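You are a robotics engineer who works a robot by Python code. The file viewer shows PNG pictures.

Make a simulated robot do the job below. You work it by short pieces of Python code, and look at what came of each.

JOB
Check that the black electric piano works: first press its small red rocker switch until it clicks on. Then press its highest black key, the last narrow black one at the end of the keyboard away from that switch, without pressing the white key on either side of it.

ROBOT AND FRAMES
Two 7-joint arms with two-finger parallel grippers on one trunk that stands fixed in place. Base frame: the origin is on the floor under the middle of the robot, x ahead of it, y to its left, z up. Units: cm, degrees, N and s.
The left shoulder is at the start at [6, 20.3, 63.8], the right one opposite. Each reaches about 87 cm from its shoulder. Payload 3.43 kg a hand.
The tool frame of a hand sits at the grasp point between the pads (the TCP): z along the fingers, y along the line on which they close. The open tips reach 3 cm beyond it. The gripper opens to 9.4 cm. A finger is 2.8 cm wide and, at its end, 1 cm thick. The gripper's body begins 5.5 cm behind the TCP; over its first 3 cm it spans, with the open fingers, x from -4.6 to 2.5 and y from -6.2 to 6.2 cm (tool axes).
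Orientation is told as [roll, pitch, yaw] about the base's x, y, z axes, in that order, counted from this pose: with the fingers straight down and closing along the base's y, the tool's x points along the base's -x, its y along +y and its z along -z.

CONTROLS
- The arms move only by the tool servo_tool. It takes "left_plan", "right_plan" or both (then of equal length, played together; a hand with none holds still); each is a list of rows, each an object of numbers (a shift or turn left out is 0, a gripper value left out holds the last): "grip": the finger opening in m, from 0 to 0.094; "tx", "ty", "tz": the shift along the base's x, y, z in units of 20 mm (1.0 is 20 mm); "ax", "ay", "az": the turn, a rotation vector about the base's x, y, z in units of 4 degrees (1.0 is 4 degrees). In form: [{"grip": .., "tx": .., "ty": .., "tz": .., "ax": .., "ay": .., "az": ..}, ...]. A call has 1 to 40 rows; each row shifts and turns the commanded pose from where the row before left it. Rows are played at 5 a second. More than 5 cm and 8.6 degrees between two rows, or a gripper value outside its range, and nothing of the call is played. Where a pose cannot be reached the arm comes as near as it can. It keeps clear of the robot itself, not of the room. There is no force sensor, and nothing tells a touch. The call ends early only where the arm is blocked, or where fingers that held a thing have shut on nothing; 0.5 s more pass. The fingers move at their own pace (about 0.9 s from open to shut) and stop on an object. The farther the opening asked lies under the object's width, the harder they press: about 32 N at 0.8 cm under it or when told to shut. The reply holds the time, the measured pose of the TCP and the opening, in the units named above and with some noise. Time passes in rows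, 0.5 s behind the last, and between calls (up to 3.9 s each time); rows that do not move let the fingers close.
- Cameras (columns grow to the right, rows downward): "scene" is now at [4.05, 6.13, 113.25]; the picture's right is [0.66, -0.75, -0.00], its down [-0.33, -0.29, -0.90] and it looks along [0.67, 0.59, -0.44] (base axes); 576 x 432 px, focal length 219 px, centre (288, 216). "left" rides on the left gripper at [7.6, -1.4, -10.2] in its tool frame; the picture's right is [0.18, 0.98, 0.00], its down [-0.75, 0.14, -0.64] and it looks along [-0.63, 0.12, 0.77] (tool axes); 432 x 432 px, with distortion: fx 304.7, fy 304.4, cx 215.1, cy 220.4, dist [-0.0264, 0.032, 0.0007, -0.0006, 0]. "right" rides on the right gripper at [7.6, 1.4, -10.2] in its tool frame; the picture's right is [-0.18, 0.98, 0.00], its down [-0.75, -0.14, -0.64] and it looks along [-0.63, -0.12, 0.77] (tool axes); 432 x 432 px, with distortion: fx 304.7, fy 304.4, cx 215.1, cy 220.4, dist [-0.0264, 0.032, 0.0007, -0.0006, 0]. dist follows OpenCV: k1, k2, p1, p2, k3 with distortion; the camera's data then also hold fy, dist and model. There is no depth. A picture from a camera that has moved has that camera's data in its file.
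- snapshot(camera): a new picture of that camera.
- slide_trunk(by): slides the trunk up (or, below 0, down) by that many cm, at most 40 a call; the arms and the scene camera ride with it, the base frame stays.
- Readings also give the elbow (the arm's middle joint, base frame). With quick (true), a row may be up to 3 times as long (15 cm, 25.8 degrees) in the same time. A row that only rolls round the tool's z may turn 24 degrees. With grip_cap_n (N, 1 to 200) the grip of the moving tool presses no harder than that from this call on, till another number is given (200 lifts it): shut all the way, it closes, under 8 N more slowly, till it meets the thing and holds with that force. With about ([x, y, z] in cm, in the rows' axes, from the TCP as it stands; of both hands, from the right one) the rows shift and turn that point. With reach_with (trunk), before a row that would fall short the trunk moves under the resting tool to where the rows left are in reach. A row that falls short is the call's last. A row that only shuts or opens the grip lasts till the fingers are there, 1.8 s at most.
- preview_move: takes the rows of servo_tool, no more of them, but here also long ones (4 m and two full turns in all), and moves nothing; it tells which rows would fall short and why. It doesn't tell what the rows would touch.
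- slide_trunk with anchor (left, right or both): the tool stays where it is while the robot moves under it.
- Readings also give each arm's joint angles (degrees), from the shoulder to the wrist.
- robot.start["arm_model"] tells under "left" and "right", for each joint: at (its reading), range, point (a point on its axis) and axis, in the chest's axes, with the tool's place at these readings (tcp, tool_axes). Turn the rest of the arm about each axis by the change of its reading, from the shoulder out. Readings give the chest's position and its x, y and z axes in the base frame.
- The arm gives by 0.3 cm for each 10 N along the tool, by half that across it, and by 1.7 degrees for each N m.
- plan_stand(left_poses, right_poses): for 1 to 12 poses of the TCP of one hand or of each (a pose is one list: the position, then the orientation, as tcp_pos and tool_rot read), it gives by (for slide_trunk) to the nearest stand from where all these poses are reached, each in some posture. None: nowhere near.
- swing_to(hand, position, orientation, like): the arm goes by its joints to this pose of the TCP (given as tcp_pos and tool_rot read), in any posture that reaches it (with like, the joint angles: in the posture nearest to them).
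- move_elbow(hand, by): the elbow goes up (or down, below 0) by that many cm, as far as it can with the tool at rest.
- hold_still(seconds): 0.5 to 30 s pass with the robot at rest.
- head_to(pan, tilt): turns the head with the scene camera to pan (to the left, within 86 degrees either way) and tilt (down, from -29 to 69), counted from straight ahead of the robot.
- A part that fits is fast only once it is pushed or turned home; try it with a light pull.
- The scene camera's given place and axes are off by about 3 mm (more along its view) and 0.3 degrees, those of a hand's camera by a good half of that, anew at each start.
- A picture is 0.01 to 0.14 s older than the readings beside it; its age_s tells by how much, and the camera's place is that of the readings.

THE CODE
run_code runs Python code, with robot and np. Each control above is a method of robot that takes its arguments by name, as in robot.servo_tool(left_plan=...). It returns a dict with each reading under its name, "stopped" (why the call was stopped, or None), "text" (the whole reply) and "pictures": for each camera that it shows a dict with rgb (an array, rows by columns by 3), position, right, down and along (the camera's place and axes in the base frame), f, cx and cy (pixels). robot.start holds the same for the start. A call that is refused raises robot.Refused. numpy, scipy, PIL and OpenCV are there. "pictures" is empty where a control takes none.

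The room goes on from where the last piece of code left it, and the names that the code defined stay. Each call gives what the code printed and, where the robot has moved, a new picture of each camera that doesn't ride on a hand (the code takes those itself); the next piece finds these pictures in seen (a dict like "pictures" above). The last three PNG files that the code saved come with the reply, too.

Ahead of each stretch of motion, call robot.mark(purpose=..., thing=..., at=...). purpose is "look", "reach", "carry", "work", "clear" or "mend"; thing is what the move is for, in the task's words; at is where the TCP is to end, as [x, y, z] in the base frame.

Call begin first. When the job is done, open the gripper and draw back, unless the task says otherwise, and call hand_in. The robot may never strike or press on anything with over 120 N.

Request:
begin()

```text
The code runs in /workdir/runs/start0.
time: 0.0
left_tcp_pos: [30.1, 33.7, 93.33]
left_tool_rot: [0.0, 0.1, 0.0]
left_width: 9.4
left_joint angles: [52.6, -16.2, 41.5, 73.7, -9.8, 113.9, -16.3]
left_elbow: [3.6, 25.51, 97.96]
right_tcp_pos: [31.12, 1.64, 93.25]
right_tool_rot: [0.0, 0.0, 0.0]
right_width: 9.39
right_joint angles: [-54.4, 18.8, 3.0, 62.5, -12.9, 115.2, 53.6]
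right_elbow: [14.33, -19.82, 97.21]
trunk travel left (down, up): [-19.3, 5.7]
chest position: [0.19, -0.0, 63.6]
chest axes: [[1.0, 0.0, -0.0013], [0.0, 1.0, -0.0008], [0.0013, 0.0008, 1.0]]
head pan, tilt: [41.2, 26.3]
at 0 s; pictures: scene
```

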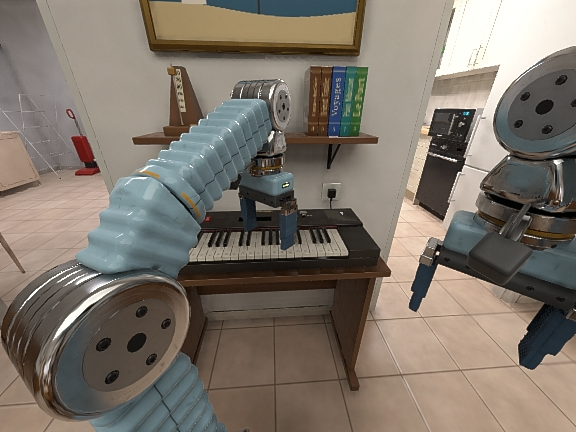

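```python
from PIL import Image
import json
print(robot.start.keys())
print(robot.start['arm_model'])
def save(p,name,s=2,box=None):
    im=Image.fromarray(p['rgb'])
    if box: im=im.crop(box)
    im=im.resize((int(im.width*s),int(im.height*s)),Image.LANCZOS); im.save(name)
S0=robot.snapshot(camera='scene')['pictures']['scene']
L0=robot.snapshot(camera='left')['pictures']['left']
R0=robot.snapshot(camera='right')['pictures']['right']
for p in (S0,L0,R0): print({k:v for k,v in p.items() if k!='rgb'})
save(S0,'s.png',5,(170,160,410,310));save(L0,'l.png');save(R0,'r.png')
```

```text
dict_keys(['stopped', 'text', 'time', 'left_tcp_pos', 'left_tool_rot', 'left_width', 'left_joint angles', 'left_elbow', 'right_tcp_pos', 'right_tool_rot', 'right_width', 'right_joint angles', 'right_elbow', 'trunk travel left (down, up)', 'chest position', 'chest axes', 'head pan, tilt', 'pictures', 'arm_model'])
{'left': {'at': [52.63, -16.15, 41.46, 73.75, -9.84, 113.92, -16.28], 'range': [[-129.0, 129.0], [-84.0, 118.0], [-147.0, 147.0], [2.0, 147.0], [-164.0, 164.0], [-115.0, 115.0], [-172.0, 172.0]], 'point': [[5.94, 14.69, -15.08], [5.92, 20.23, 0.13], [4.17, 21.48, 10.2], [3.59, 25.22, 34.2], [10.9, 28.01, 41.62], [29.79, 33.52, 50.38], [29.8, 33.52, 43.38]], 'axis': [[-0.0012, 0.3422, 0.9397], [-0.7945, 0.5703, -0.2087], [0.1701, -0.1209, -0.978], [-0.2093, 0.9654, -0.1558], [-0.8768, -0.2558, -0.4071], [-0.2802, 0.9599, 0.0003], [-0.0016, -0.0008, 1.0]], 'slides': [False, False, False, False, False, False, False], 'tcp': [29.82, 33.53, 29.88], 'tool_axes': [[-1.0, 0.0001, -0.0016], [0.0001, 1.0, 0.0008], [0.0016, 0.0008, -1.0]]}, 'right': {'at': [-54.44, 18.84, 2.97, 62.54, -12.87, 115.18, 53.63], 'range': [[-129.0, 129.0], [-84.0, 118.0], [-147.0, 147.0], [2.0, 147.0], [-164.0, 164.0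], [-115.0, 115.0], [-172.0, 172.0]], 'point': [[5.94, -14.77, -15.1], [5.92, -20.33, 0.1], [7.84, -21.14, 10.18], [14.17, -19.88, 33.61], [19.36, -14.21, 41.16], [30.91, 1.47, 50.36], [30.93, 1.48, 43.36]], 'axis': [[0.0012, 0.3437, -0.9391], [-0.8138, 0.5461, 0.1988], [0.1865, -0.0785, 0.9793], [-0.8412, 0.5022, 0.2005], [0.5364, 0.7279, 0.4271], [-0.8048, 0.5936, -0.001], [0.0019, 0.0009, -1.0]], 'slides': [False, False, False, False, False, False, False], 'tcp': [30.95, 1.49, 29.86], 'tool_axes': [[-1.0, 0.0006, -0.0019], [0.0006, 1.0, 0.0009], [0.0019, 0.0009, -1.0]]}}
{'position': array([  4.05,   6.13, 113.25]), 'right': array([ 6.590e-01, -7.522e-01, -3.000e-04]), 'down': array([-0.3344, -0.2927, -0.8958]), 'along': array([ 0.6737,  0.5904, -0.4444]), 'f': 219.0, 'cx': 288.0, 'cy': 216.0, 'age_s': 0.048}
{'position': array([ 22.46,  32.24, 103.53]), 'right': array([-0.1841,  0.9829, -0.0022]), 'down': array([0.755 , 0.1429, 0.64  ]), 'along': array([ 0.6294,  0.1161, -0.7683]), 'f': 304.7, 'cx': 215.1, 'cy': 220.4, 'fy': 304.4, 'dist': array([-0.0264,  0.032 ,  0.0007, -0.0006,  0.    ]), 'model': 'radial', 'age_s': 0.035}
{'position': array([ 23.63,   3.02, 103.41]), 'right': array([ 0.1844,  0.9829, -0.    ]), 'down': array([ 0.7535, -0.1414,  0.642 ]), 'along': array([ 0.6309, -0.1184, -0.7668]), 'f': 304.7, 'cx': 215.1, 'cy': 220.4, 'fy': 304.4, 'dist': array([-0.0264,  0.032 ,  0.0007, -0.0006,  0.    ]), 'model': 'radial', 'age_s': 0.027}
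at 0 s; pictures: s.png, l.png, r.png
```

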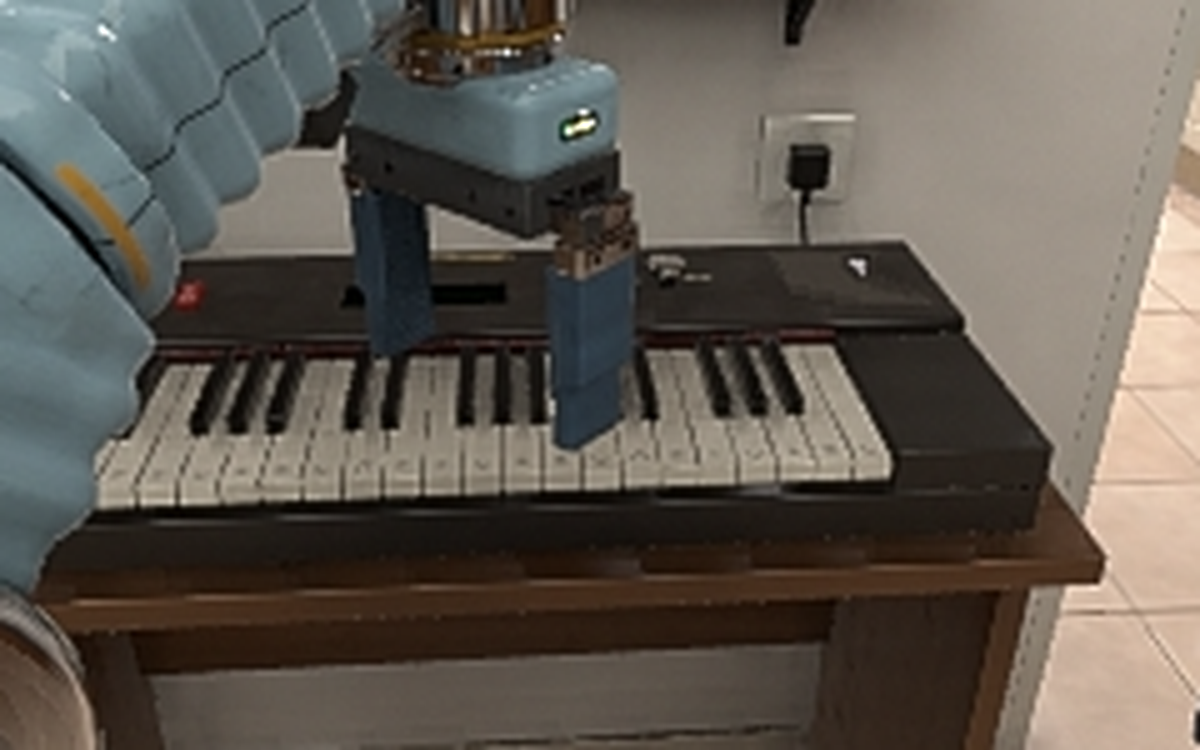

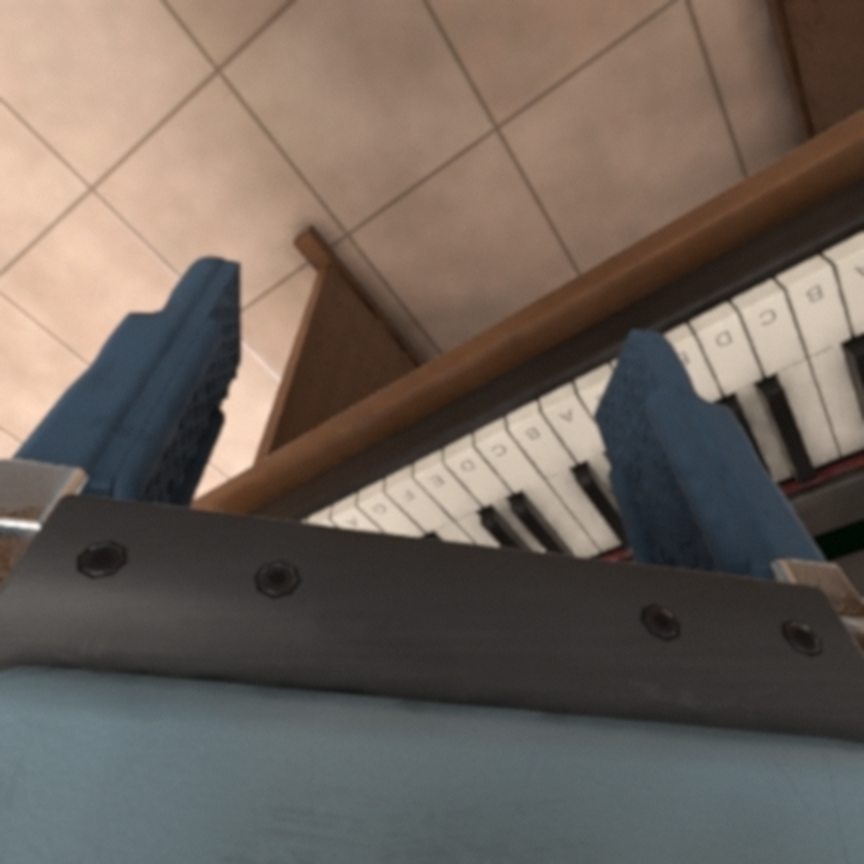

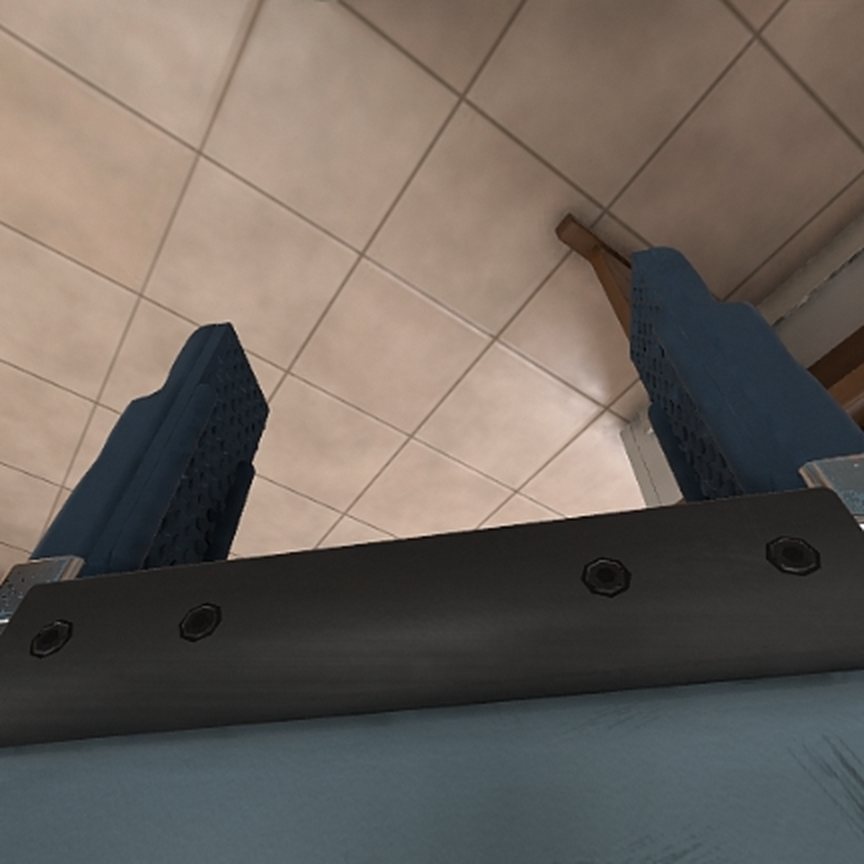

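```python
import cv2
from PIL import ImageDraw
def ray(p,u,v):
    if 'dist' in p:
        K=np.array([[p['f'],0,p['cx']],[0,p['fy'],p['cy']],[0,0,1]])
        x,y=cv2.undistortPoints(np.array([[[u,v]]],float),K,np.array(p['dist']))[0,0]
    else: x,y=(u-p['cx'])/p['f'],(v-p['cy'])/p['f']
    d=x*np.array(p['right'])+y*np.array(p['down'])+np.array(p['along'])
    return np.array(p['position'],float),d/np.linalg.norm(d)
def proj(p,P):
    d=np.array(P,float)-p['position']; c=np.array([d@p['right'],d@p['down'],d@p['along']])
    if 'dist' in p:
        K=np.array([[p['f'],0,p['cx']],[0,p['fy'],p['cy']],[0,0,1]])
        return cv2.projectPoints(c[None],np.zeros(3),np.zeros(3),K,np.array(p['dist']))[0][0,0]
    return np.array([p['cx']+p['f']*c[0]/c[2],p['cy']+p['f']*c[1]/c[2]])
def tri(*obs):
    A=np.zeros((3,3));b=np.zeros(3);rs=[ray(*o) for o in obs]
    for o,d in rs:
        M=np.eye(3)-np.outer(d,d);A+=M;b+=M@o
    P=np.linalg.solve(A,b)
    return P,[round(float(np.linalg.norm(np.cross(P-o,d))),2) for o,d in rs]
def atz(p,u,v,z):
    o,d=ray(p,u,v);return o+d*(z-o[2])/d[2]
def zoom(p,name,box,s,step=10,gamma=1.0,marks=()):
    a=p['rgb'].astype(float)/255
    im=Image.fromarray((a**gamma*255).astype(np.uint8)).crop(box)
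    im=im.resize((im.width*s,im.height*s),Image.BICUBIC);d=ImageDraw.Draw(im)
    for u in range(-(-box[0]//step)*step,box[2],step):
        x=(u-box[0]+.5)*s;d.line([x,0,x,8],fill='yellow');d.text((x+2,8),str(u),fill='yellow')
    for v in range(-(-box[1]//step)*step,box[3],step):
        y=(v-box[1]+.5)*s;d.line([0,y,8,y],fill='yellow');d.text((10,y-4),str(v),fill='yellow')
    for u,v in marks:
        x=(u-box[0]+.5)*s;y=(v-box[1]+.5)*s;d.ellipse([x-2,y-2,x+2,y+2],fill='lime')
    im.save(name)
def avg(cam,n=8):
    ps=[robot.snapshot(camera=cam)['pictures'][cam] for _ in range(n)]
    p=dict(ps[-1]);p['rgb']=np.mean([q['rgb'] for q in ps],0).round().astype(np.uint8)
    for k in('position','right','down','along'):p[k]=np.mean([q[k] for q in ps],0)
    return p
S0=avg('scene',5);L0=avg('left',5)
zoom(S0,'s.png',(185,200,295,285),11,gamma=.7)
zoom(S0,'s2.png',(285,200,395,285),11,gamma=.7)
zoom(L0,'l.png',(140,100,432,300),4,step=20)
```

```text
at 0 s; pictures: s.png, s2.png, l.png
```

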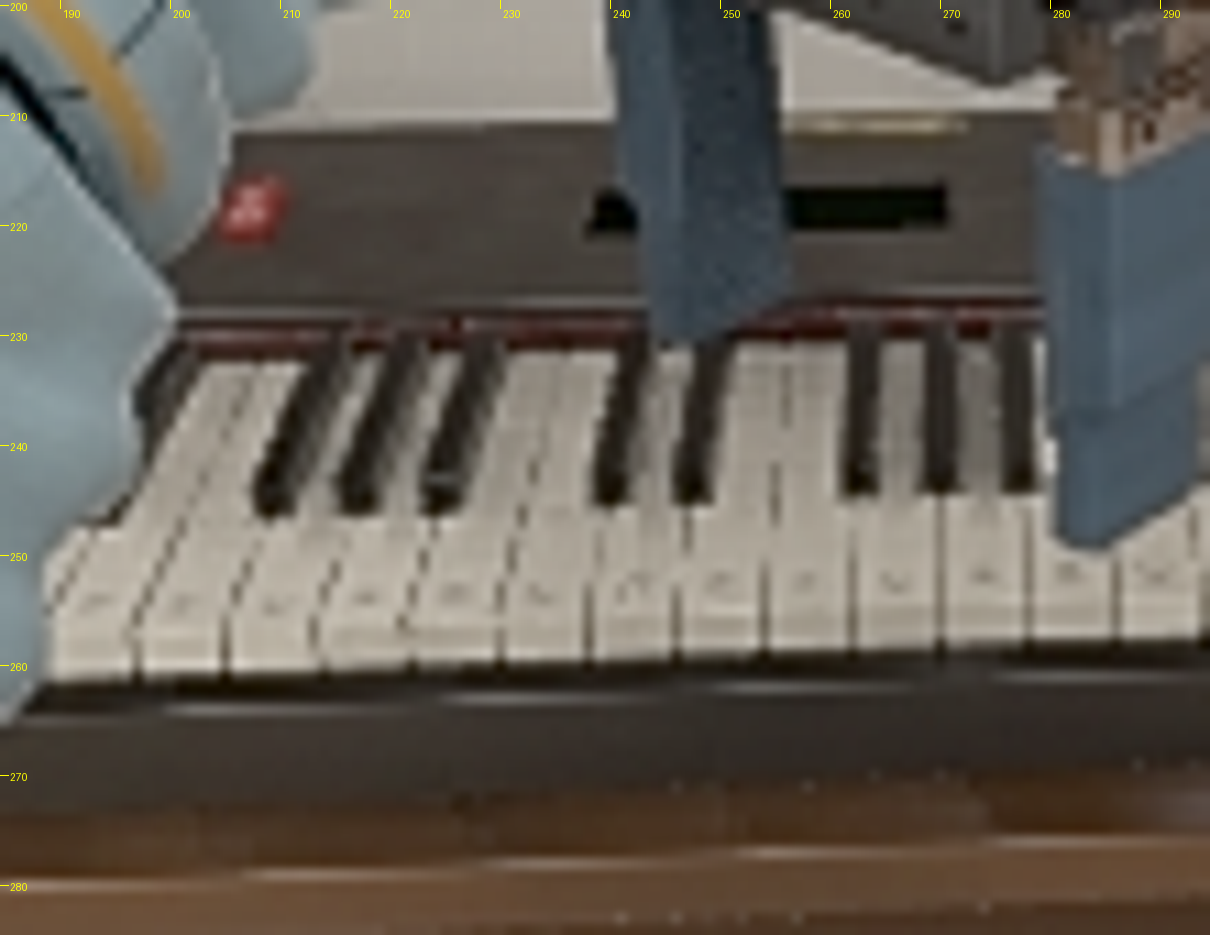

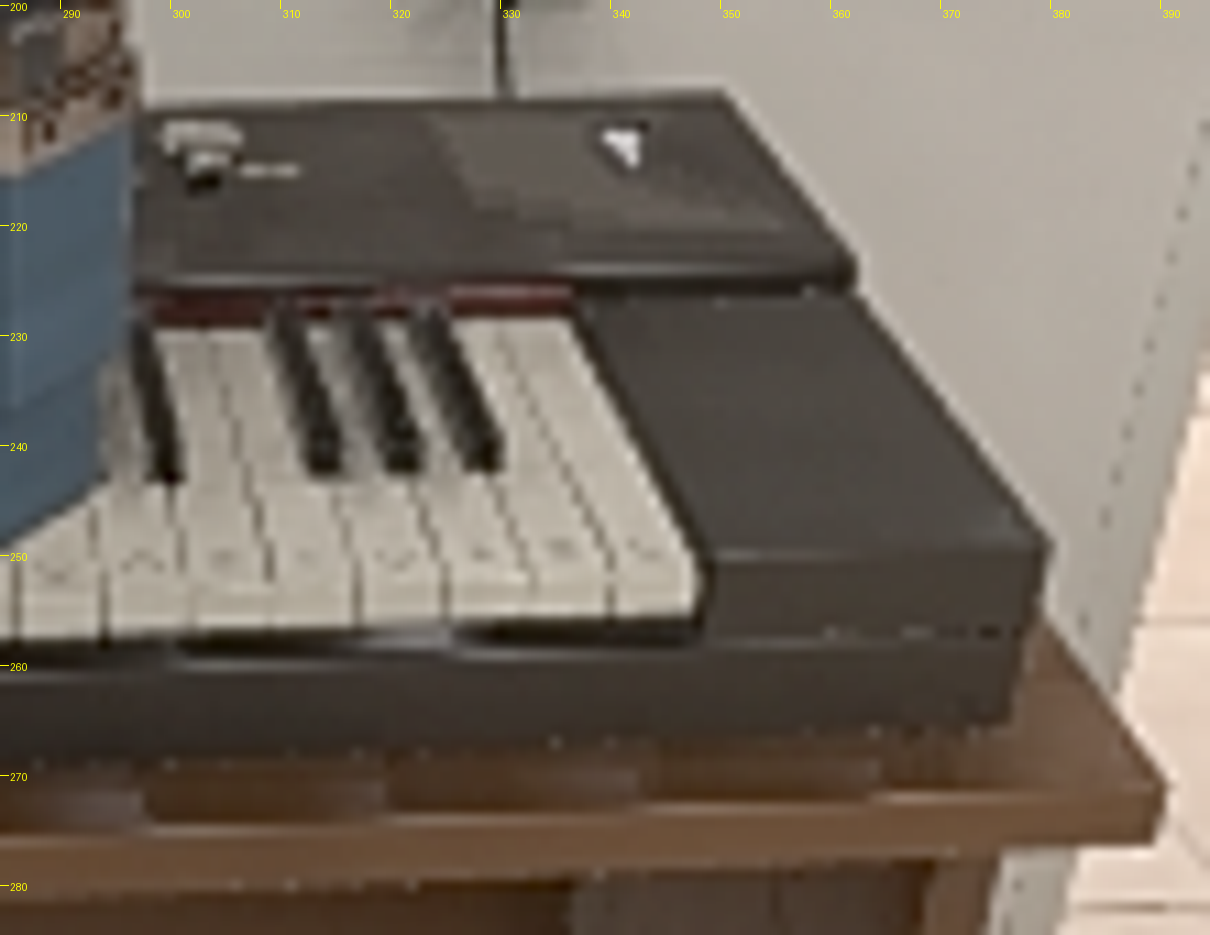

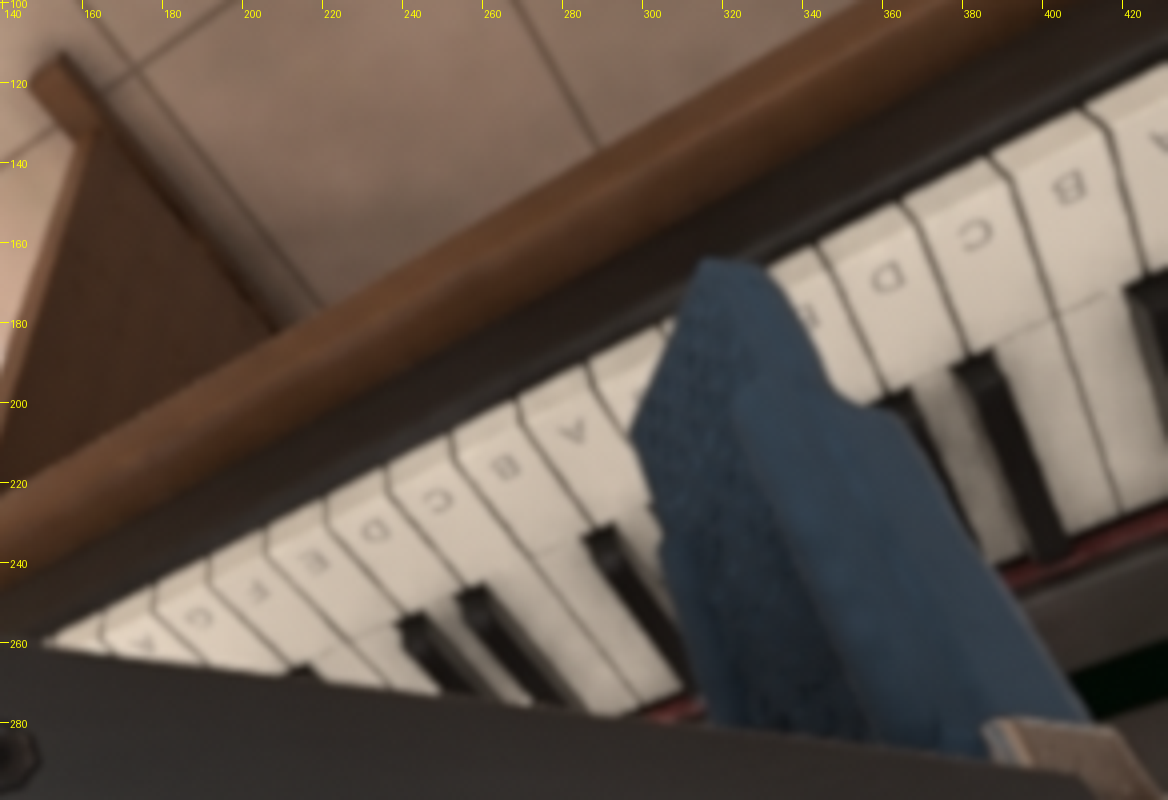

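```python
pairs={'B1':((226,253.3),(406.7,146)),'C2':((234,253.1),(383,158)),'D2':((242.3,252.6),(361.5,169)),'A2':((274,251.5),(282.7,207)),'B2':((282,251.3),(265.7,216)),'C3':((289.7,251),(249,224)),'D3':((297.5,250.6),(233,232)),'E3':((305,250.3),(218,239.7)),'F3':((313,250),(204,247)),'G3':((320.7,249.9),(189.5,254))}
Ps={}
for k,(a,b) in pairs.items():
    P,e=tri((S0,*a),(L0,*b));Ps[k]=P;print(k,P.round(2),e)
zw=np.mean([P[2] for P in Ps.values()])
for dz in (0,1,2,3,4):
    print(dz,'switch',atz(S0,207.3,218.3,zw+dz).round(1),'key front',atz(S0,328.3,239,zw+dz).round(1),'key back',atz(S0,323,227.5,zw+dz).round(1))
```

```text
B1 [32.29 54.58 74.55] [0.52, 0.52]
C2 [33.9  52.79 74.68] [0.55, 0.55]
D2 [35.46 50.95 74.93] [0.49, 0.49]
A2 [41.38 43.81 75.67] [0.43, 0.43]
B2 [43.15 42.31 75.52] [0.41, 0.41]
C3 [44.63 40.63 75.63] [0.4, 0.4]
D3 [46.2  39.   75.69] [0.37, 0.37]
E3 [47.76 37.43 75.73] [0.38, 0.38]
F3 [49.65 35.94 75.49] [0.33, 0.33]
G3 [51.25 34.27 75.48] [0.35, 0.35]
0 switch [39.8 78.4 75.3] key front [57.5 35.8 75.3] key back [62.8 41.2 75.3]
1 switch [38.8 76.5 76.3] key front [56.1 35.  76.3] key back [61.2 40.3 76.3]
2 switch [37.9 74.6 77.3] key front [54.7 34.2 77.3] key back [59.7 39.4 77.3]
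3 switch [36.9 72.7 78.3] key front [53.3 33.4 78.3] key back [58.1 38.4 78.3]
4 switch [36.  70.7 79.3] key front [51.9 32.7 79.3] key back [56.6 37.5 79.3]
at 0 s; pictures: none, as the robot has not moved
```

```python
zoom(S0,'s.png',(110,40,410,220),4,step=20,gamma=.8)
zoom(S0,'s2.png',(170,250,410,400),5,step=20,gamma=.7)
from scipy.spatial.transform import Rotation as Rot
R0m=np.diag([-1.,1,-1])
def Rtool(rpy): return Rot.from_euler('xyz',rpy,degrees=True).as_matrix()@R0m
for pit in (0,-10,-15,-20,-25,-30,-40):
    R=Rtool([0,pit,45])
    sw=np.array([37.9,74.6,77.3])-R@[1.3,0,3]
    ky=np.array([57,36,76.3])-R@[1.3,0,3]
    print(pit,R[:,2].round(2),robot.plan_stand(left_poses=[list(sw)+[0,pit,45],list(sw+[0,0,5])+[0,pit,45],list(ky)+[0,pit,45]])['text'])
```

```text
0 [ 0.  0. -1.] by: None
-10 [ 0.12  0.12 -0.98] by: None
-15 [ 0.18  0.18 -0.97] by: None
-20 [ 0.24  0.24 -0.94] by: None
-25 [ 0.3   0.3  -0.91] by: None
-30 [ 0.35  0.35 -0.87] by: None
-40 [ 0.45  0.45 -0.77] by: 0.0
at 0 s; pictures: scene, s.png, s2.png
```

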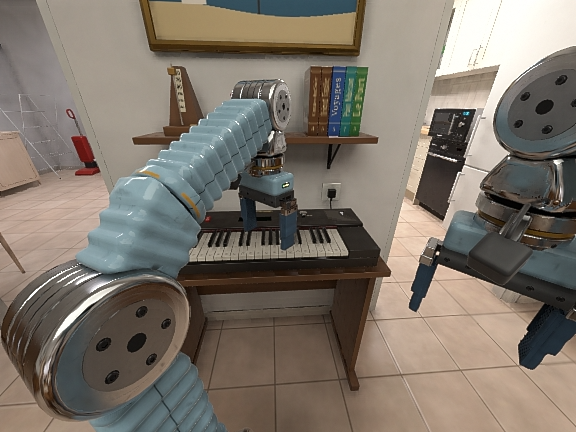

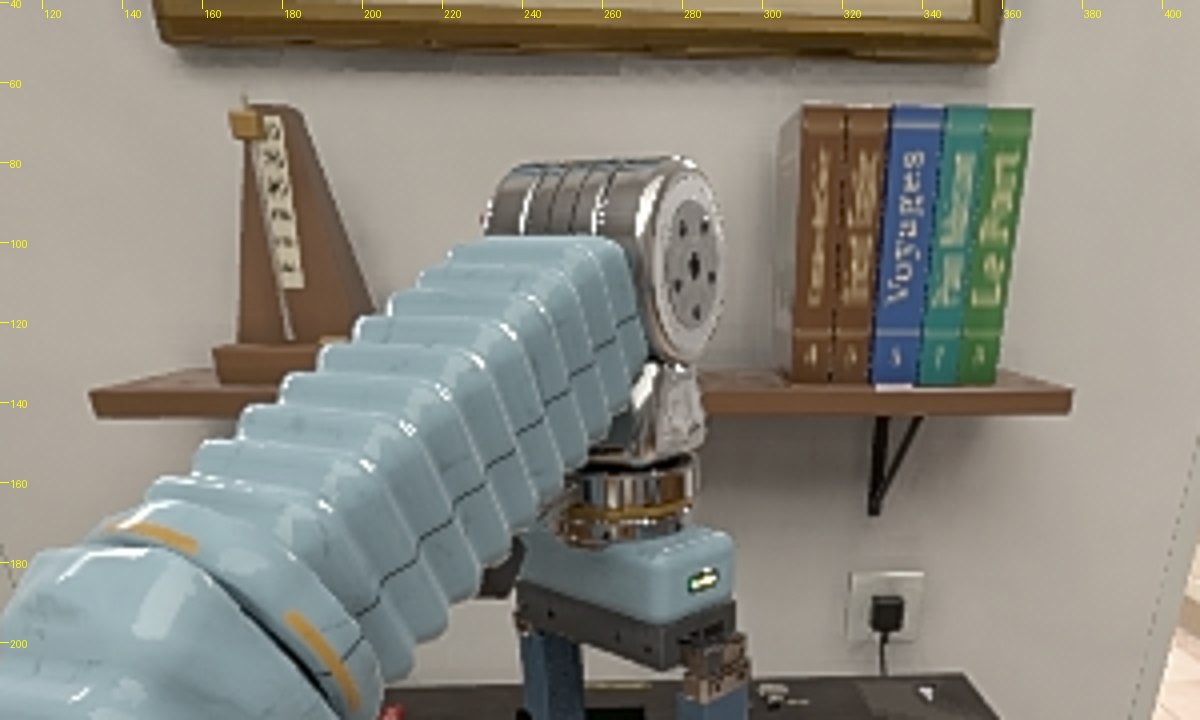

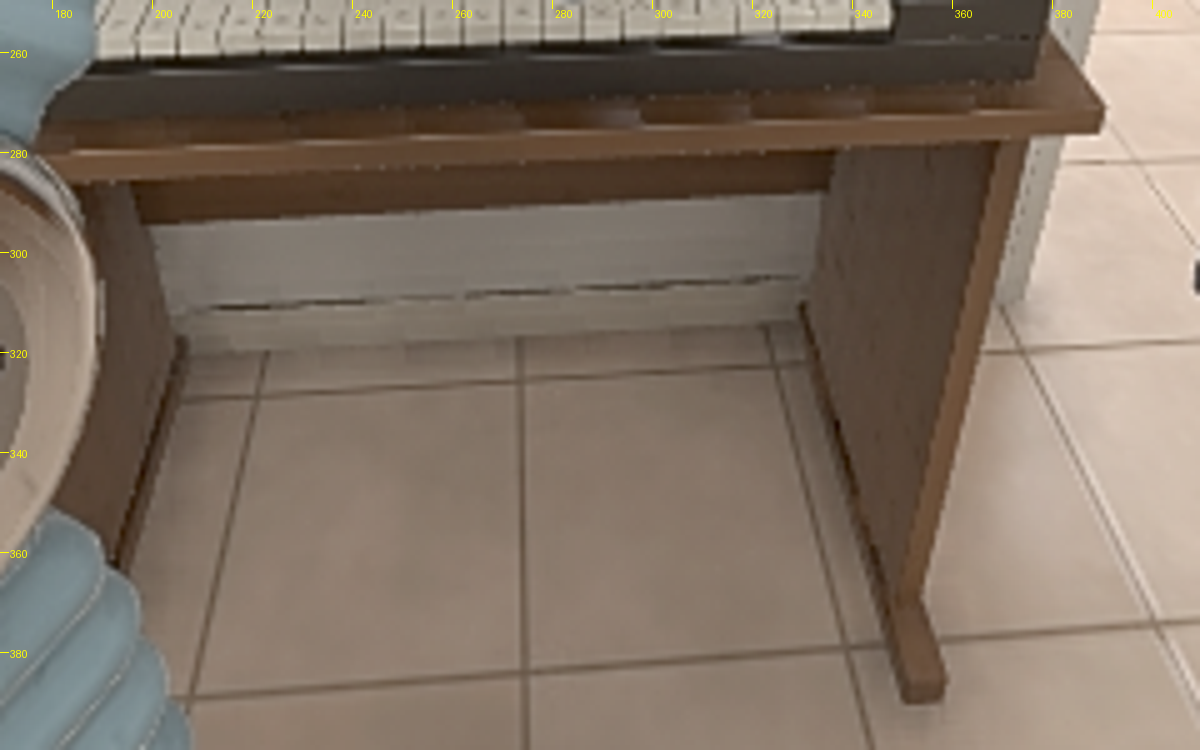

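```python
a=atz(S0,223,319.5,0);b=atz(S0,323,314.3,0);print(a,b)
t=(b-a)/np.linalg.norm(b-a);n=np.array([-t[1],t[0],0]);print('n',n,np.degrees(np.arctan2(n[1],n[0])),'wall',a@n)
def atplane(p,u,v,n,d0):
    o,d=ray(p,u,v);return o+d*(d0-o@n)/(d@n)
sb=atplane(S0,295,131.5,n,a@n+1.2);print('shelf back',sb)
for u,v in((132,137.5),(295,136.7),(377,136.5)):
    P=atz(S0,u,v,sb[2]);print('front',P,P@n)
print('switch n',np.array([37.9,74.6,77.3])@n,'key n',np.array([57,36,76.3])@n)
for yaw in (45,60):
  for pit in (-20,-25,-30,-33,-36,-40):
    R=Rtool([0,pit,yaw])
    sw=np.array([37.9,74.6,77.3])-R@[1.3,0,3]
    print(yaw,pit,[robot.plan_stand(left_poses=[list(sw+[0,0,dz])+[0,pit,yaw]])['text'] for dz in(0,3)])
for pit in (0,-5,-10,-15,-20,-25,-30):
    R=Rtool([0,pit,45])
    ky=np.array([57,36,76.3])-R@[1.3,0,3]
    print('key',pit,[robot.plan_stand(left_poses=[list(ky+[0,0,dz])+[0,pit,45]])['text'] for dz in(0,3,6)])
```

```text
[45.82598406 94.27488935  0.        ] [ 8.81874737e+01  5.14554696e+01 -1.42108547e-14]
n [0.71089789 0.70329523 0.        ] 44.691982548343 wall 98.88067581883945
shelf back [ 76.01160539  65.46921334 104.62203127]
front [ 26.77071775  92.42657101 104.62203127] 84.034413657315
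front [ 62.68987877  54.45524146 104.62203127] 82.86421449735968
front [ 80.89891492  34.39714395 104.62203127] 81.70221557647287
switch n 79.40885455576768 key n 65.83980832588364
45 -20 ['by: None', 'by: None']
45 -25 ['by: None', 'by: None']
45 -30 ['by: 0.0', 'by: None']
45 -33 ['by: 0.0', 'by: None']
45 -36 ['by: 0.0', 'by: 0.0']
45 -40 ['by: 0.0', 'by: 0.0']
60 -20 ['by: None', 'by: None']
60 -25 ['by: None', 'by: None']
60 -30 ['by: 0.0', 'by: None']
60 -33 ['by: 0.0', 'by: None']
60 -36 ['by: 0.0', 'by: 0.0']
60 -40 ['by: 0.0', 'by: 0.0']
key 0 ['by: None', 'by: None', 'by: None']
key -5 ['by: None', 'by: None', 'by: None']
key -10 ['by: 0.0', 'by: None', 'by: None']
key -15 ['by: 0.0', 'by: 0.0', 'by: None']
key -20 ['by: 0.0', 'by: 0.0', 'by: 0.0']
key -25 ['by: 0.0', 'by: 0.0', 'by: 0.0']
key -30 ['by: 0.0', 'by: 0.0', 'by: 0.0']
at 0 s; pictures: scene
```

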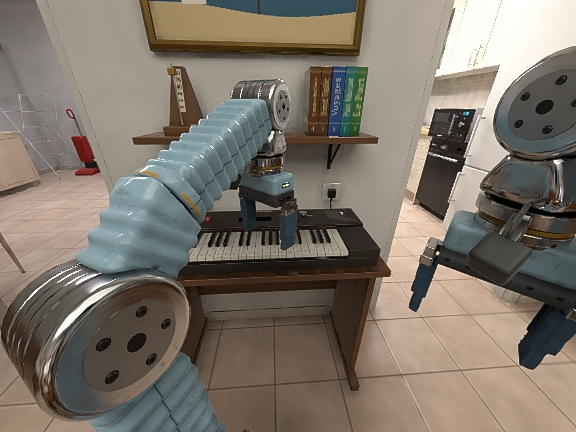

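```python
def state(k=4):
    rs=[robot.snapshot(camera='left') for _ in range(k)]
    if 'left_tcp_pos' not in rs[0]: return None
    return np.mean([r['left_tcp_pos'] for r in rs],0),np.mean([r['left_tool_rot'] for r in rs],0)
print(state())
def rows_path(p0,r0,p1,r1,N,grip=None,ctrl=None,rs=None):
    p0,p1=np.array(p0,float),np.array(p1,float)
    rv=(Rot.from_euler('xyz',r1,degrees=True)*Rot.from_euler('xyz',r0,degrees=True).inv()).as_rotvec(degrees=True)
    u=np.linspace(0,1,N+1);s=u*u*(3-2*u)
    pts=[p0]+[np.array(c,float) for c in (ctrl or [])]+[p1]
    from math import comb
    m=len(pts)-1
    P=sum(comb(m,i)*((s**i*(1-s)**(m-i))[:,None])*pts[i] for i in range(m+1))
    sr=s if rs is None else rs(s)
    rows=[]
    for i in range(N):
        d=(P[i+1]-P[i])/2;a=rv*(sr[i+1]-sr[i])/4
        r=dict(tx=d[0],ty=d[1],tz=d[2],ax=a[0],ay=a[1],az=a[2]);r={k:float(v) for k,v in r.items()}
        if grip is not None:r['grip']=grip
        rows.append(r)
    return rows
Z=np.array([0,0,1.])
sw=np.array([37.9,74.6,77.3])
p1=sw-7*n+10*Z
rows=rows_path(robot.start['left_tcp_pos'],robot.start['left_tool_rot'],p1,[0,-38,45],16,grip=0.0)
print(p1,robot.preview_move(left_plan=rows)['text'])
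```

```text
None
[32.92371474 69.67693337 87.3       ] every row is in reach
at 0 s; pictures: scene
```

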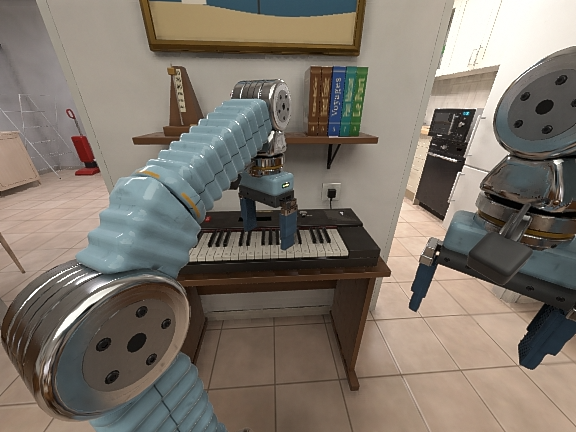

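```python
p1=np.array([31.5,63.0,88.5])
rows=rows_path(robot.start['left_tcp_pos'],robot.start['left_tool_rot'],p1,[0,-34,45],15,grip=0.0)
pv=robot.preview_move(left_plan=rows)['text'];print(pv)
assert pv.startswith('every')
robot.mark(purpose='reach',thing='red rocker switch',at=p1.tolist())
r=robot.servo_tool(left_plan=rows);print(r['text'])
L1=avg('left',5);S1=avg('scene',5);r1=r
def saverot(p,name,s=2): Image.fromarray(p['rgb'][::-1,::-1]).resize((432*s,432*s),Image.BICUBIC).save(name)
saverot(L1,'l.png')
print(proj(L1,sw))
```

```text
every row is in reach
time: 4.1
left_tcp_pos: [31.6, 62.8, 88.66]
left_tool_rot: [-0.1, -34.1, 44.8]
left_width: 0.0
left_joint angles: [63.6, -10.3, 13.0, 74.7, -5.0, 65.7, -9.6]
left_elbow: [5.82, 29.61, 97.1]
right_tcp_pos: [31.14, 1.67, 93.22]
right_tool_rot: [-0.1, 0.1, 0.0]
right_width: 9.39
right_joint angles: [-54.4, 18.9, 3.0, 62.5, -12.9, 115.2, 53.6]
right_elbow: [14.33, -19.82, 97.21]
left joints allow a turn about the tool's z of: [170.0, -190.0]
trunk travel left (down, up): [-19.3, 5.7]
chest position: [0.19, 0.03, 63.57]
chest axes: [[1.0, 0.0, -0.0013], [0.0, 1.0, -0.0013], [0.0013, 0.0013, 1.0]]
head pan, tilt: [41.2, 26.3]
[247.83062292 141.08867428]
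at 4 s; pictures: scene, l.png
```

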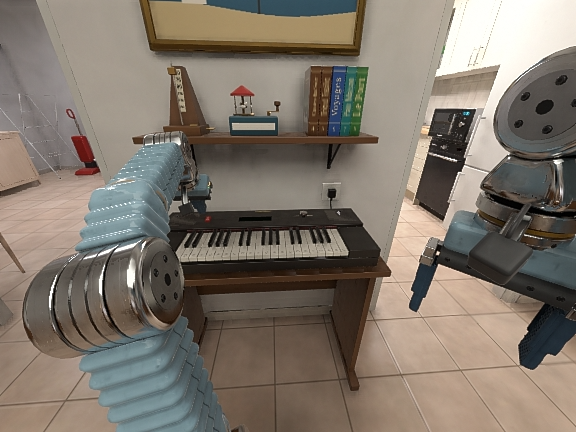

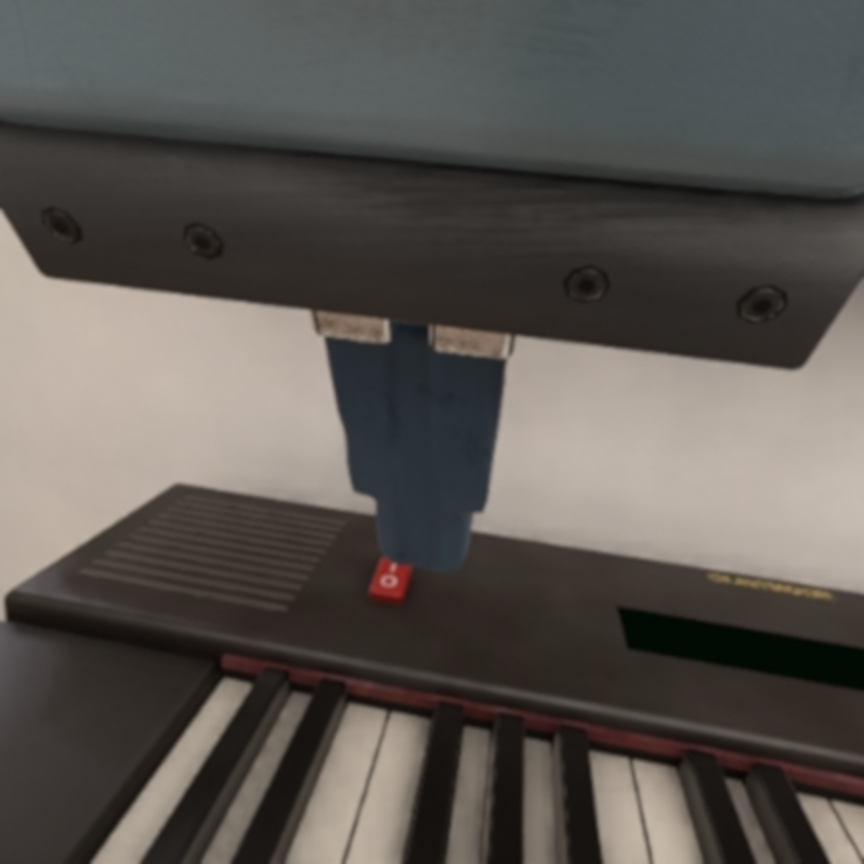

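```python
zoom(L1,'l.png',(185,115,275,185),12,gamma=.75)
zoom(L1,'l2.png',(0,0,432,200),3,step=20,gamma=.7)
zoom(S1,'s.png',(170,195,290,275),10,gamma=.7)
```

```text
at 4 s; pictures: l.png, l2.png, s.png
```

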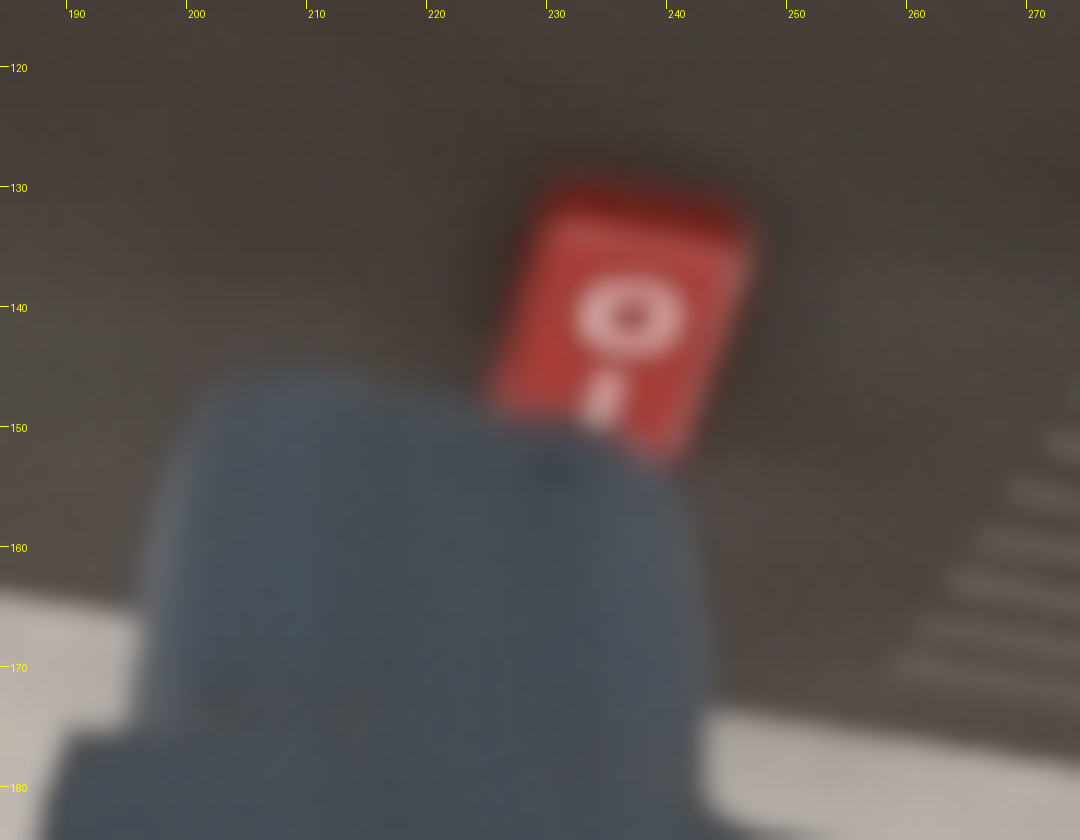

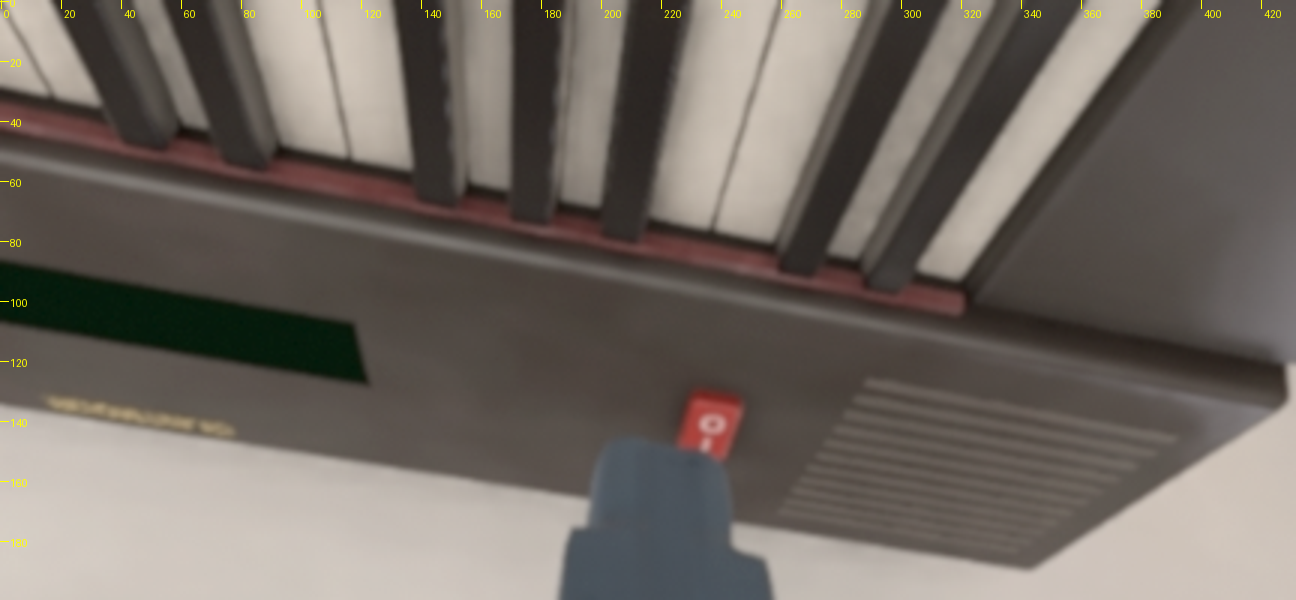

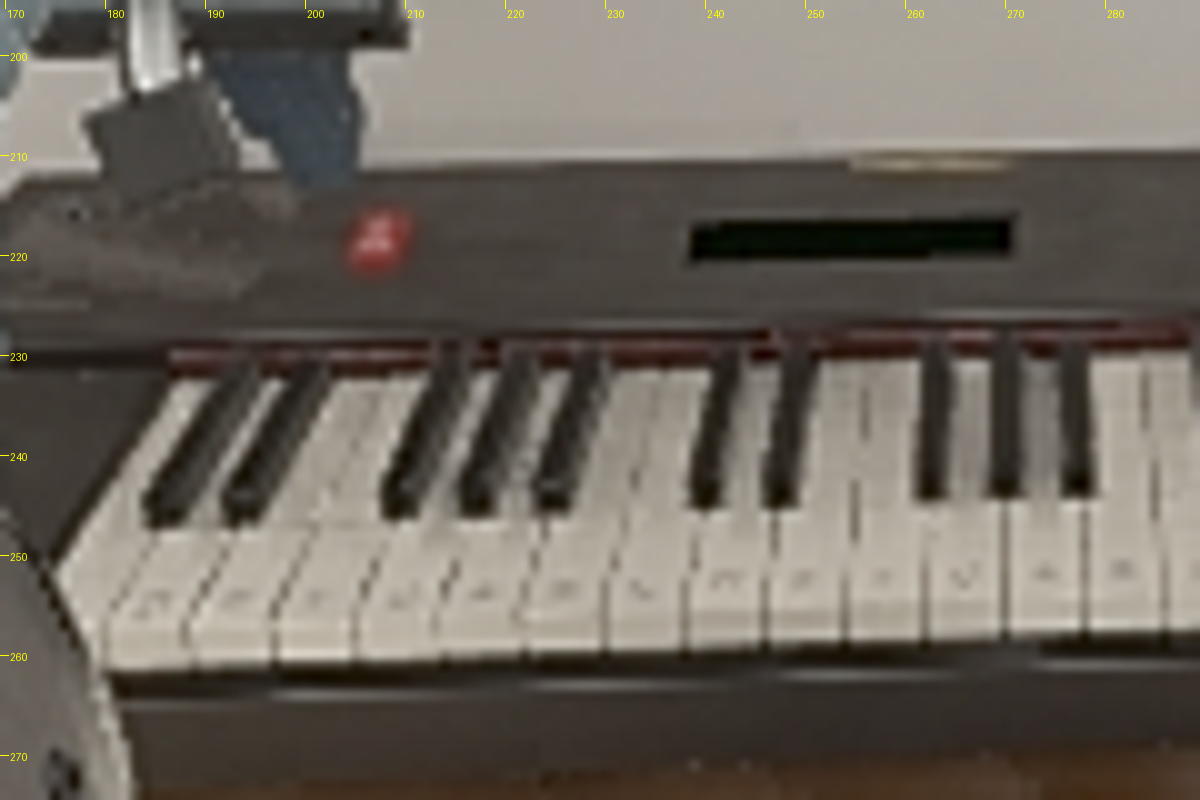

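```python
print('BC rear L0L1',*tri((L0,419.7,228),(L1,16,31.5)))
print('BC rear S L1',*tri((S1,235.7,231.2),(L1,16,31.5)))
print('C#2 rear',*tri((L0,402.5,238.5),(L1,47,48.5)))
print('EF rear',*tri((S1,207.7,232),(L1,237,77)))
print('O',*tri((S1,207,218.8),(L1,237,141)))
print('disp',*tri((S1,238.3,220.5),(L1,117,107)),*tri((S1,239,216.8),(L1,122,127)))
print('felt',*tri((S1,186.5,230),(L1,320,101)))
# finger tip in the tool frame
def toolpose(r): return np.array(r['left_tcp_pos']),Rtool(r['left_tool_rot'])
p,R=toolpose(r1)
for q in ([1.4,0,3],[1.4,1,3],[1.4,-1,3],[1.2,0,3],[1.4,0,2.8],[-1.4,0,3]): print(q,proj(L1,p+R@q))
print(R.T@(L1['position']-p),R.T@L1['right'],R.T@L1['down'],R.T@L1['along'])
```

```text
BC rear L0L1 [38.25601261 55.72358793 81.46760315] [0.45, 0.45]
BC rear S L1 [37.20493541 55.59168246 81.06961926] [1.39, 1.39]
C#2 rear [42.31638055 58.11712332 78.1683088 ] [0.39, 0.39]
EF rear [34.52988671 68.15969529 76.00300837] [0.6, 0.6]
O [36.16527525 70.81542777 79.43869334] [0.43, 0.43]
disp [44.15427891 64.55548165 77.64546499] [0.25, 0.25] [45.86617488 66.3847338  77.88163639] [0.27, 0.27]
felt [30.45144297 74.50037071 75.71934878] [0.61, 0.61]
[1.4, 0, 3] [220.05071335 145.01110965]
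[1.4, 1, 3] [240.83543559 148.62680622]
[1.4, -1, 3] [198.91333114 141.35321815]
[1.2, 0, 3] [219.22744592 148.84608198]
[1.4, 0, 2.8] [220.10734988 146.9633287 ]
[-1.4, 0, 3] [209.68823699 193.29110671]
[  7.70403225  -1.42463362 -10.16488102] [ 1.84447676e-01  9.82849631e-01 -3.97327150e-04] [-0.75224146  0.14093102 -0.64375574] [-0.63260045  0.11900226  0.76526967]
at 4 s; pictures: none, as the robot has not moved
```

```python
print('BC rear L0L1',*tri((L0,419.7,228),(L1,116,53)))
print('BC rear S L1',*tri((S1,235.7,231.2),(L1,116,53)))
print('C#2 rear',*tri((L0,402.5,238.5),(L1,81.5,55)))
for z in (74.5,75,75.5,76):
    a,b,c,d=[atz(L1,*q,z) for q in ((16,31.5),(116,53),(237,77),(319,93))]
    e,f=atz(L0,406.7,146,z),atz(L0,265.7,216,z)
    print(z,np.linalg.norm(a-c)/7,np.linalg.norm(b-d)/7,np.linalg.norm(e-f)/7,np.degrees(np.arctan2((a-d)[1],(a-d)[0])),np.degrees(np.arctan2((f-e)[1],(f-e)[0])))
for z in (77,77.5,78,78.5,79):print(z,atz(L1,237,141,z),atz(L1,234.7,148,z+.2))
zoom(L0,'l.png',(350,170,432,300),8,gamma=.6)
zoom(L1,'l2.png',(0,10,150,140),8,gamma=.6)
```

```text
BC rear L0L1 [42.86640366 62.70198827 74.4561045 ] [0.2, 0.2]
BC rear S L1 [41.00479173 61.91829537 75.87262788] [0.45, 0.45]
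C#2 rear [44.45859732 60.9352237  75.23824751] [0.3, 0.3]
74.5 2.4162988837500197 2.389348205128527 2.3605037442249923 -45.025116477462745 -44.89609155049852
75 2.350135168422799 2.323922460190725 2.3198474620302805 -45.025116477462745 -44.896091550498525
75.5 2.2839714530955812 2.2584967152529227 2.2791911798355686 -45.02511647746274 -44.89609155049851
76 2.217807737768364 2.1930709703151203 2.2385348976408546 -45.025116477462745 -44.89609155049852
77 [39.09866984 74.53207209 77.        ] [39.81498198 75.26118015 77.2       ]
77.5 [38.62028564 73.85814849 77.5       ] [39.30743115 74.55516537 77.7       ]
78 [38.14190145 73.18422488 78.        ] [38.79988031 73.84915058 78.2       ]
78.5 [37.66351725 72.51030127 78.5       ] [38.29232948 73.14313579 78.7       ]
79 [37.18513306 71.83637767 79.        ] [37.78477864 72.43712101 79.2       ]
at 4 s; pictures: l.png, l2.png
```

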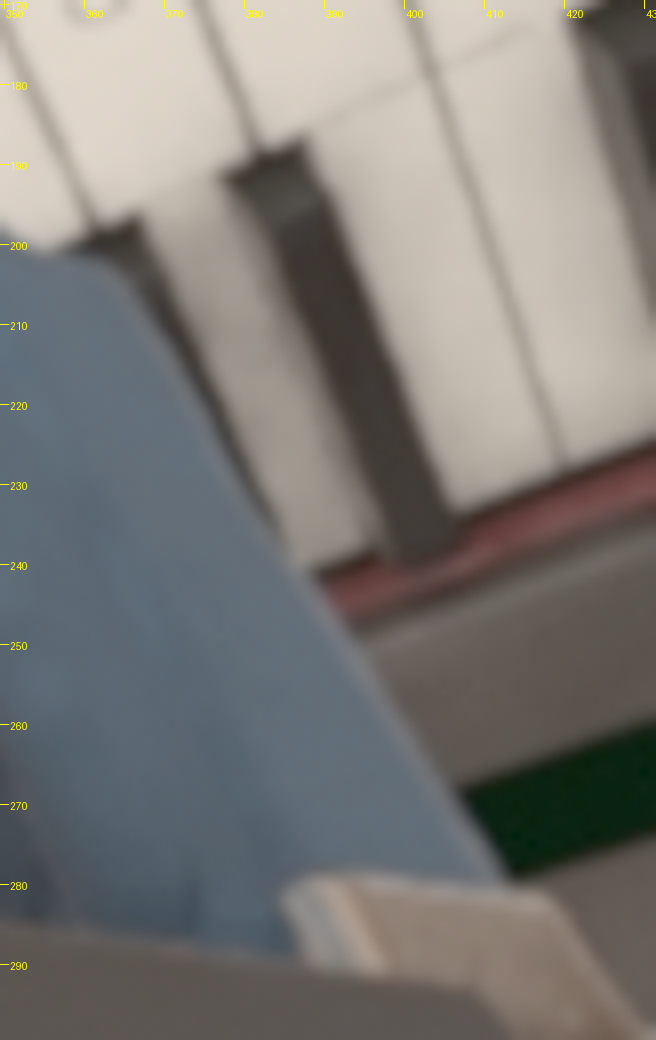

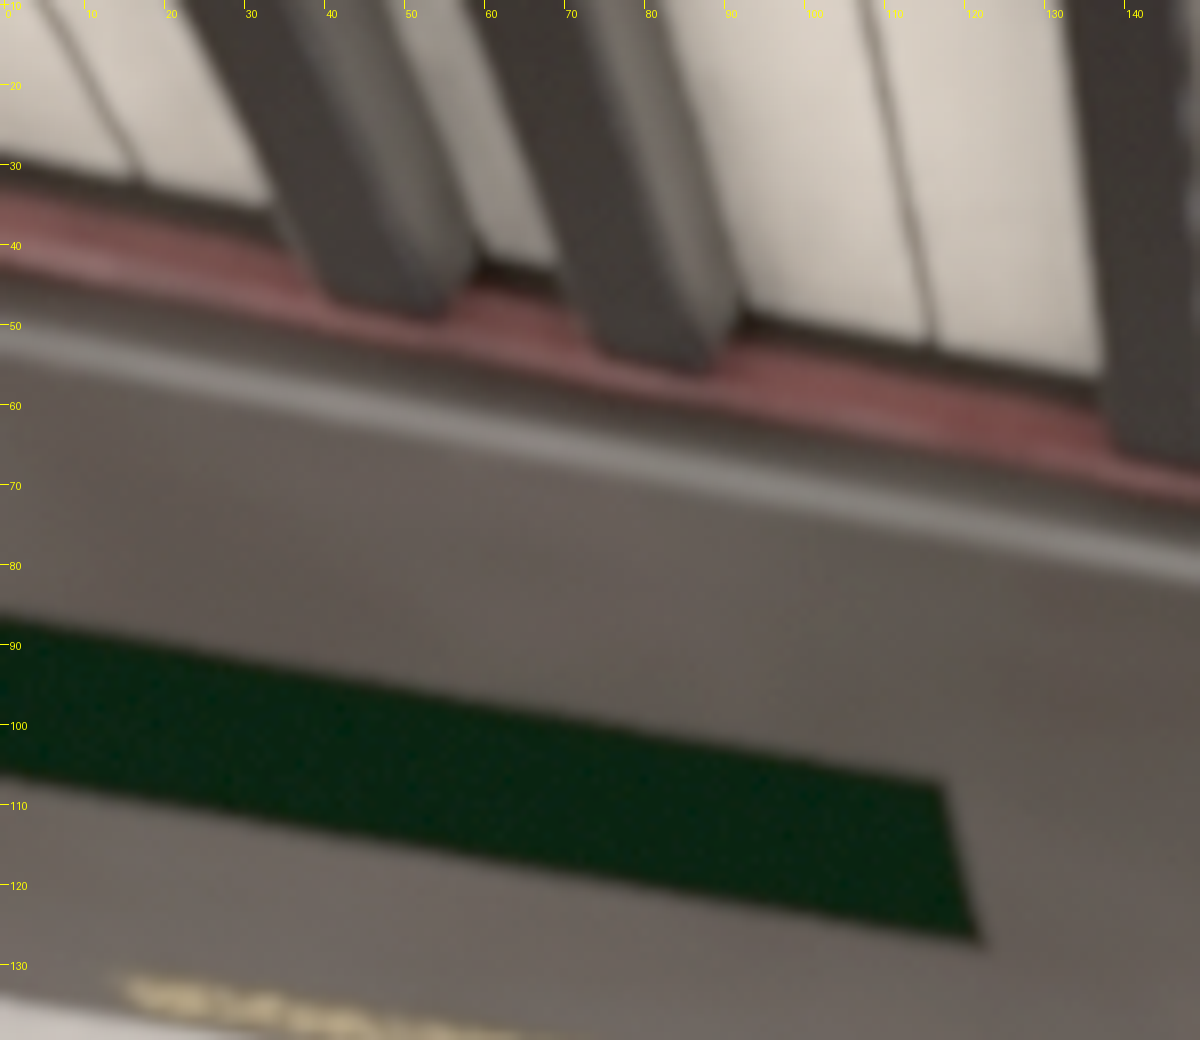

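```python
n=np.array([1,1,0])/2**.5;t=np.array([1,-1,0])/2**.5
def ntz(P): return np.array([P@n,P@t,P[2]]).round(2)
EDGE=np.array([1.3,0,2.95])
swI=np.array([39.5,74.8,77.5])
for pit in(-34,-36,-38,-40,-42):
    R=Rtool([0,pit,45]);p2=swI+4*Z-R@EDGE
    rows=rows_path(r1['left_tcp_pos'],r1['left_tool_rot'],p2,[0,pit,45],8)+rows_path(p2,[0,pit,45],p2+1.2*n-5*Z,[0,pit,45],5)
    print(pit,p2.round(2),robot.preview_move(left_plan=rows)['text'])
```

```text
-34 [39.1  74.4  84.67] every row is in reach
-36 [39.02 74.32 84.65] every row is in reach
-38 [38.94 74.24 84.62] every row is in reach
-40 [38.86 74.16 84.6 ] every row is in reach
-42 [38.79 74.09 84.56] every row is in reach
at 4 s; pictures: scene
```

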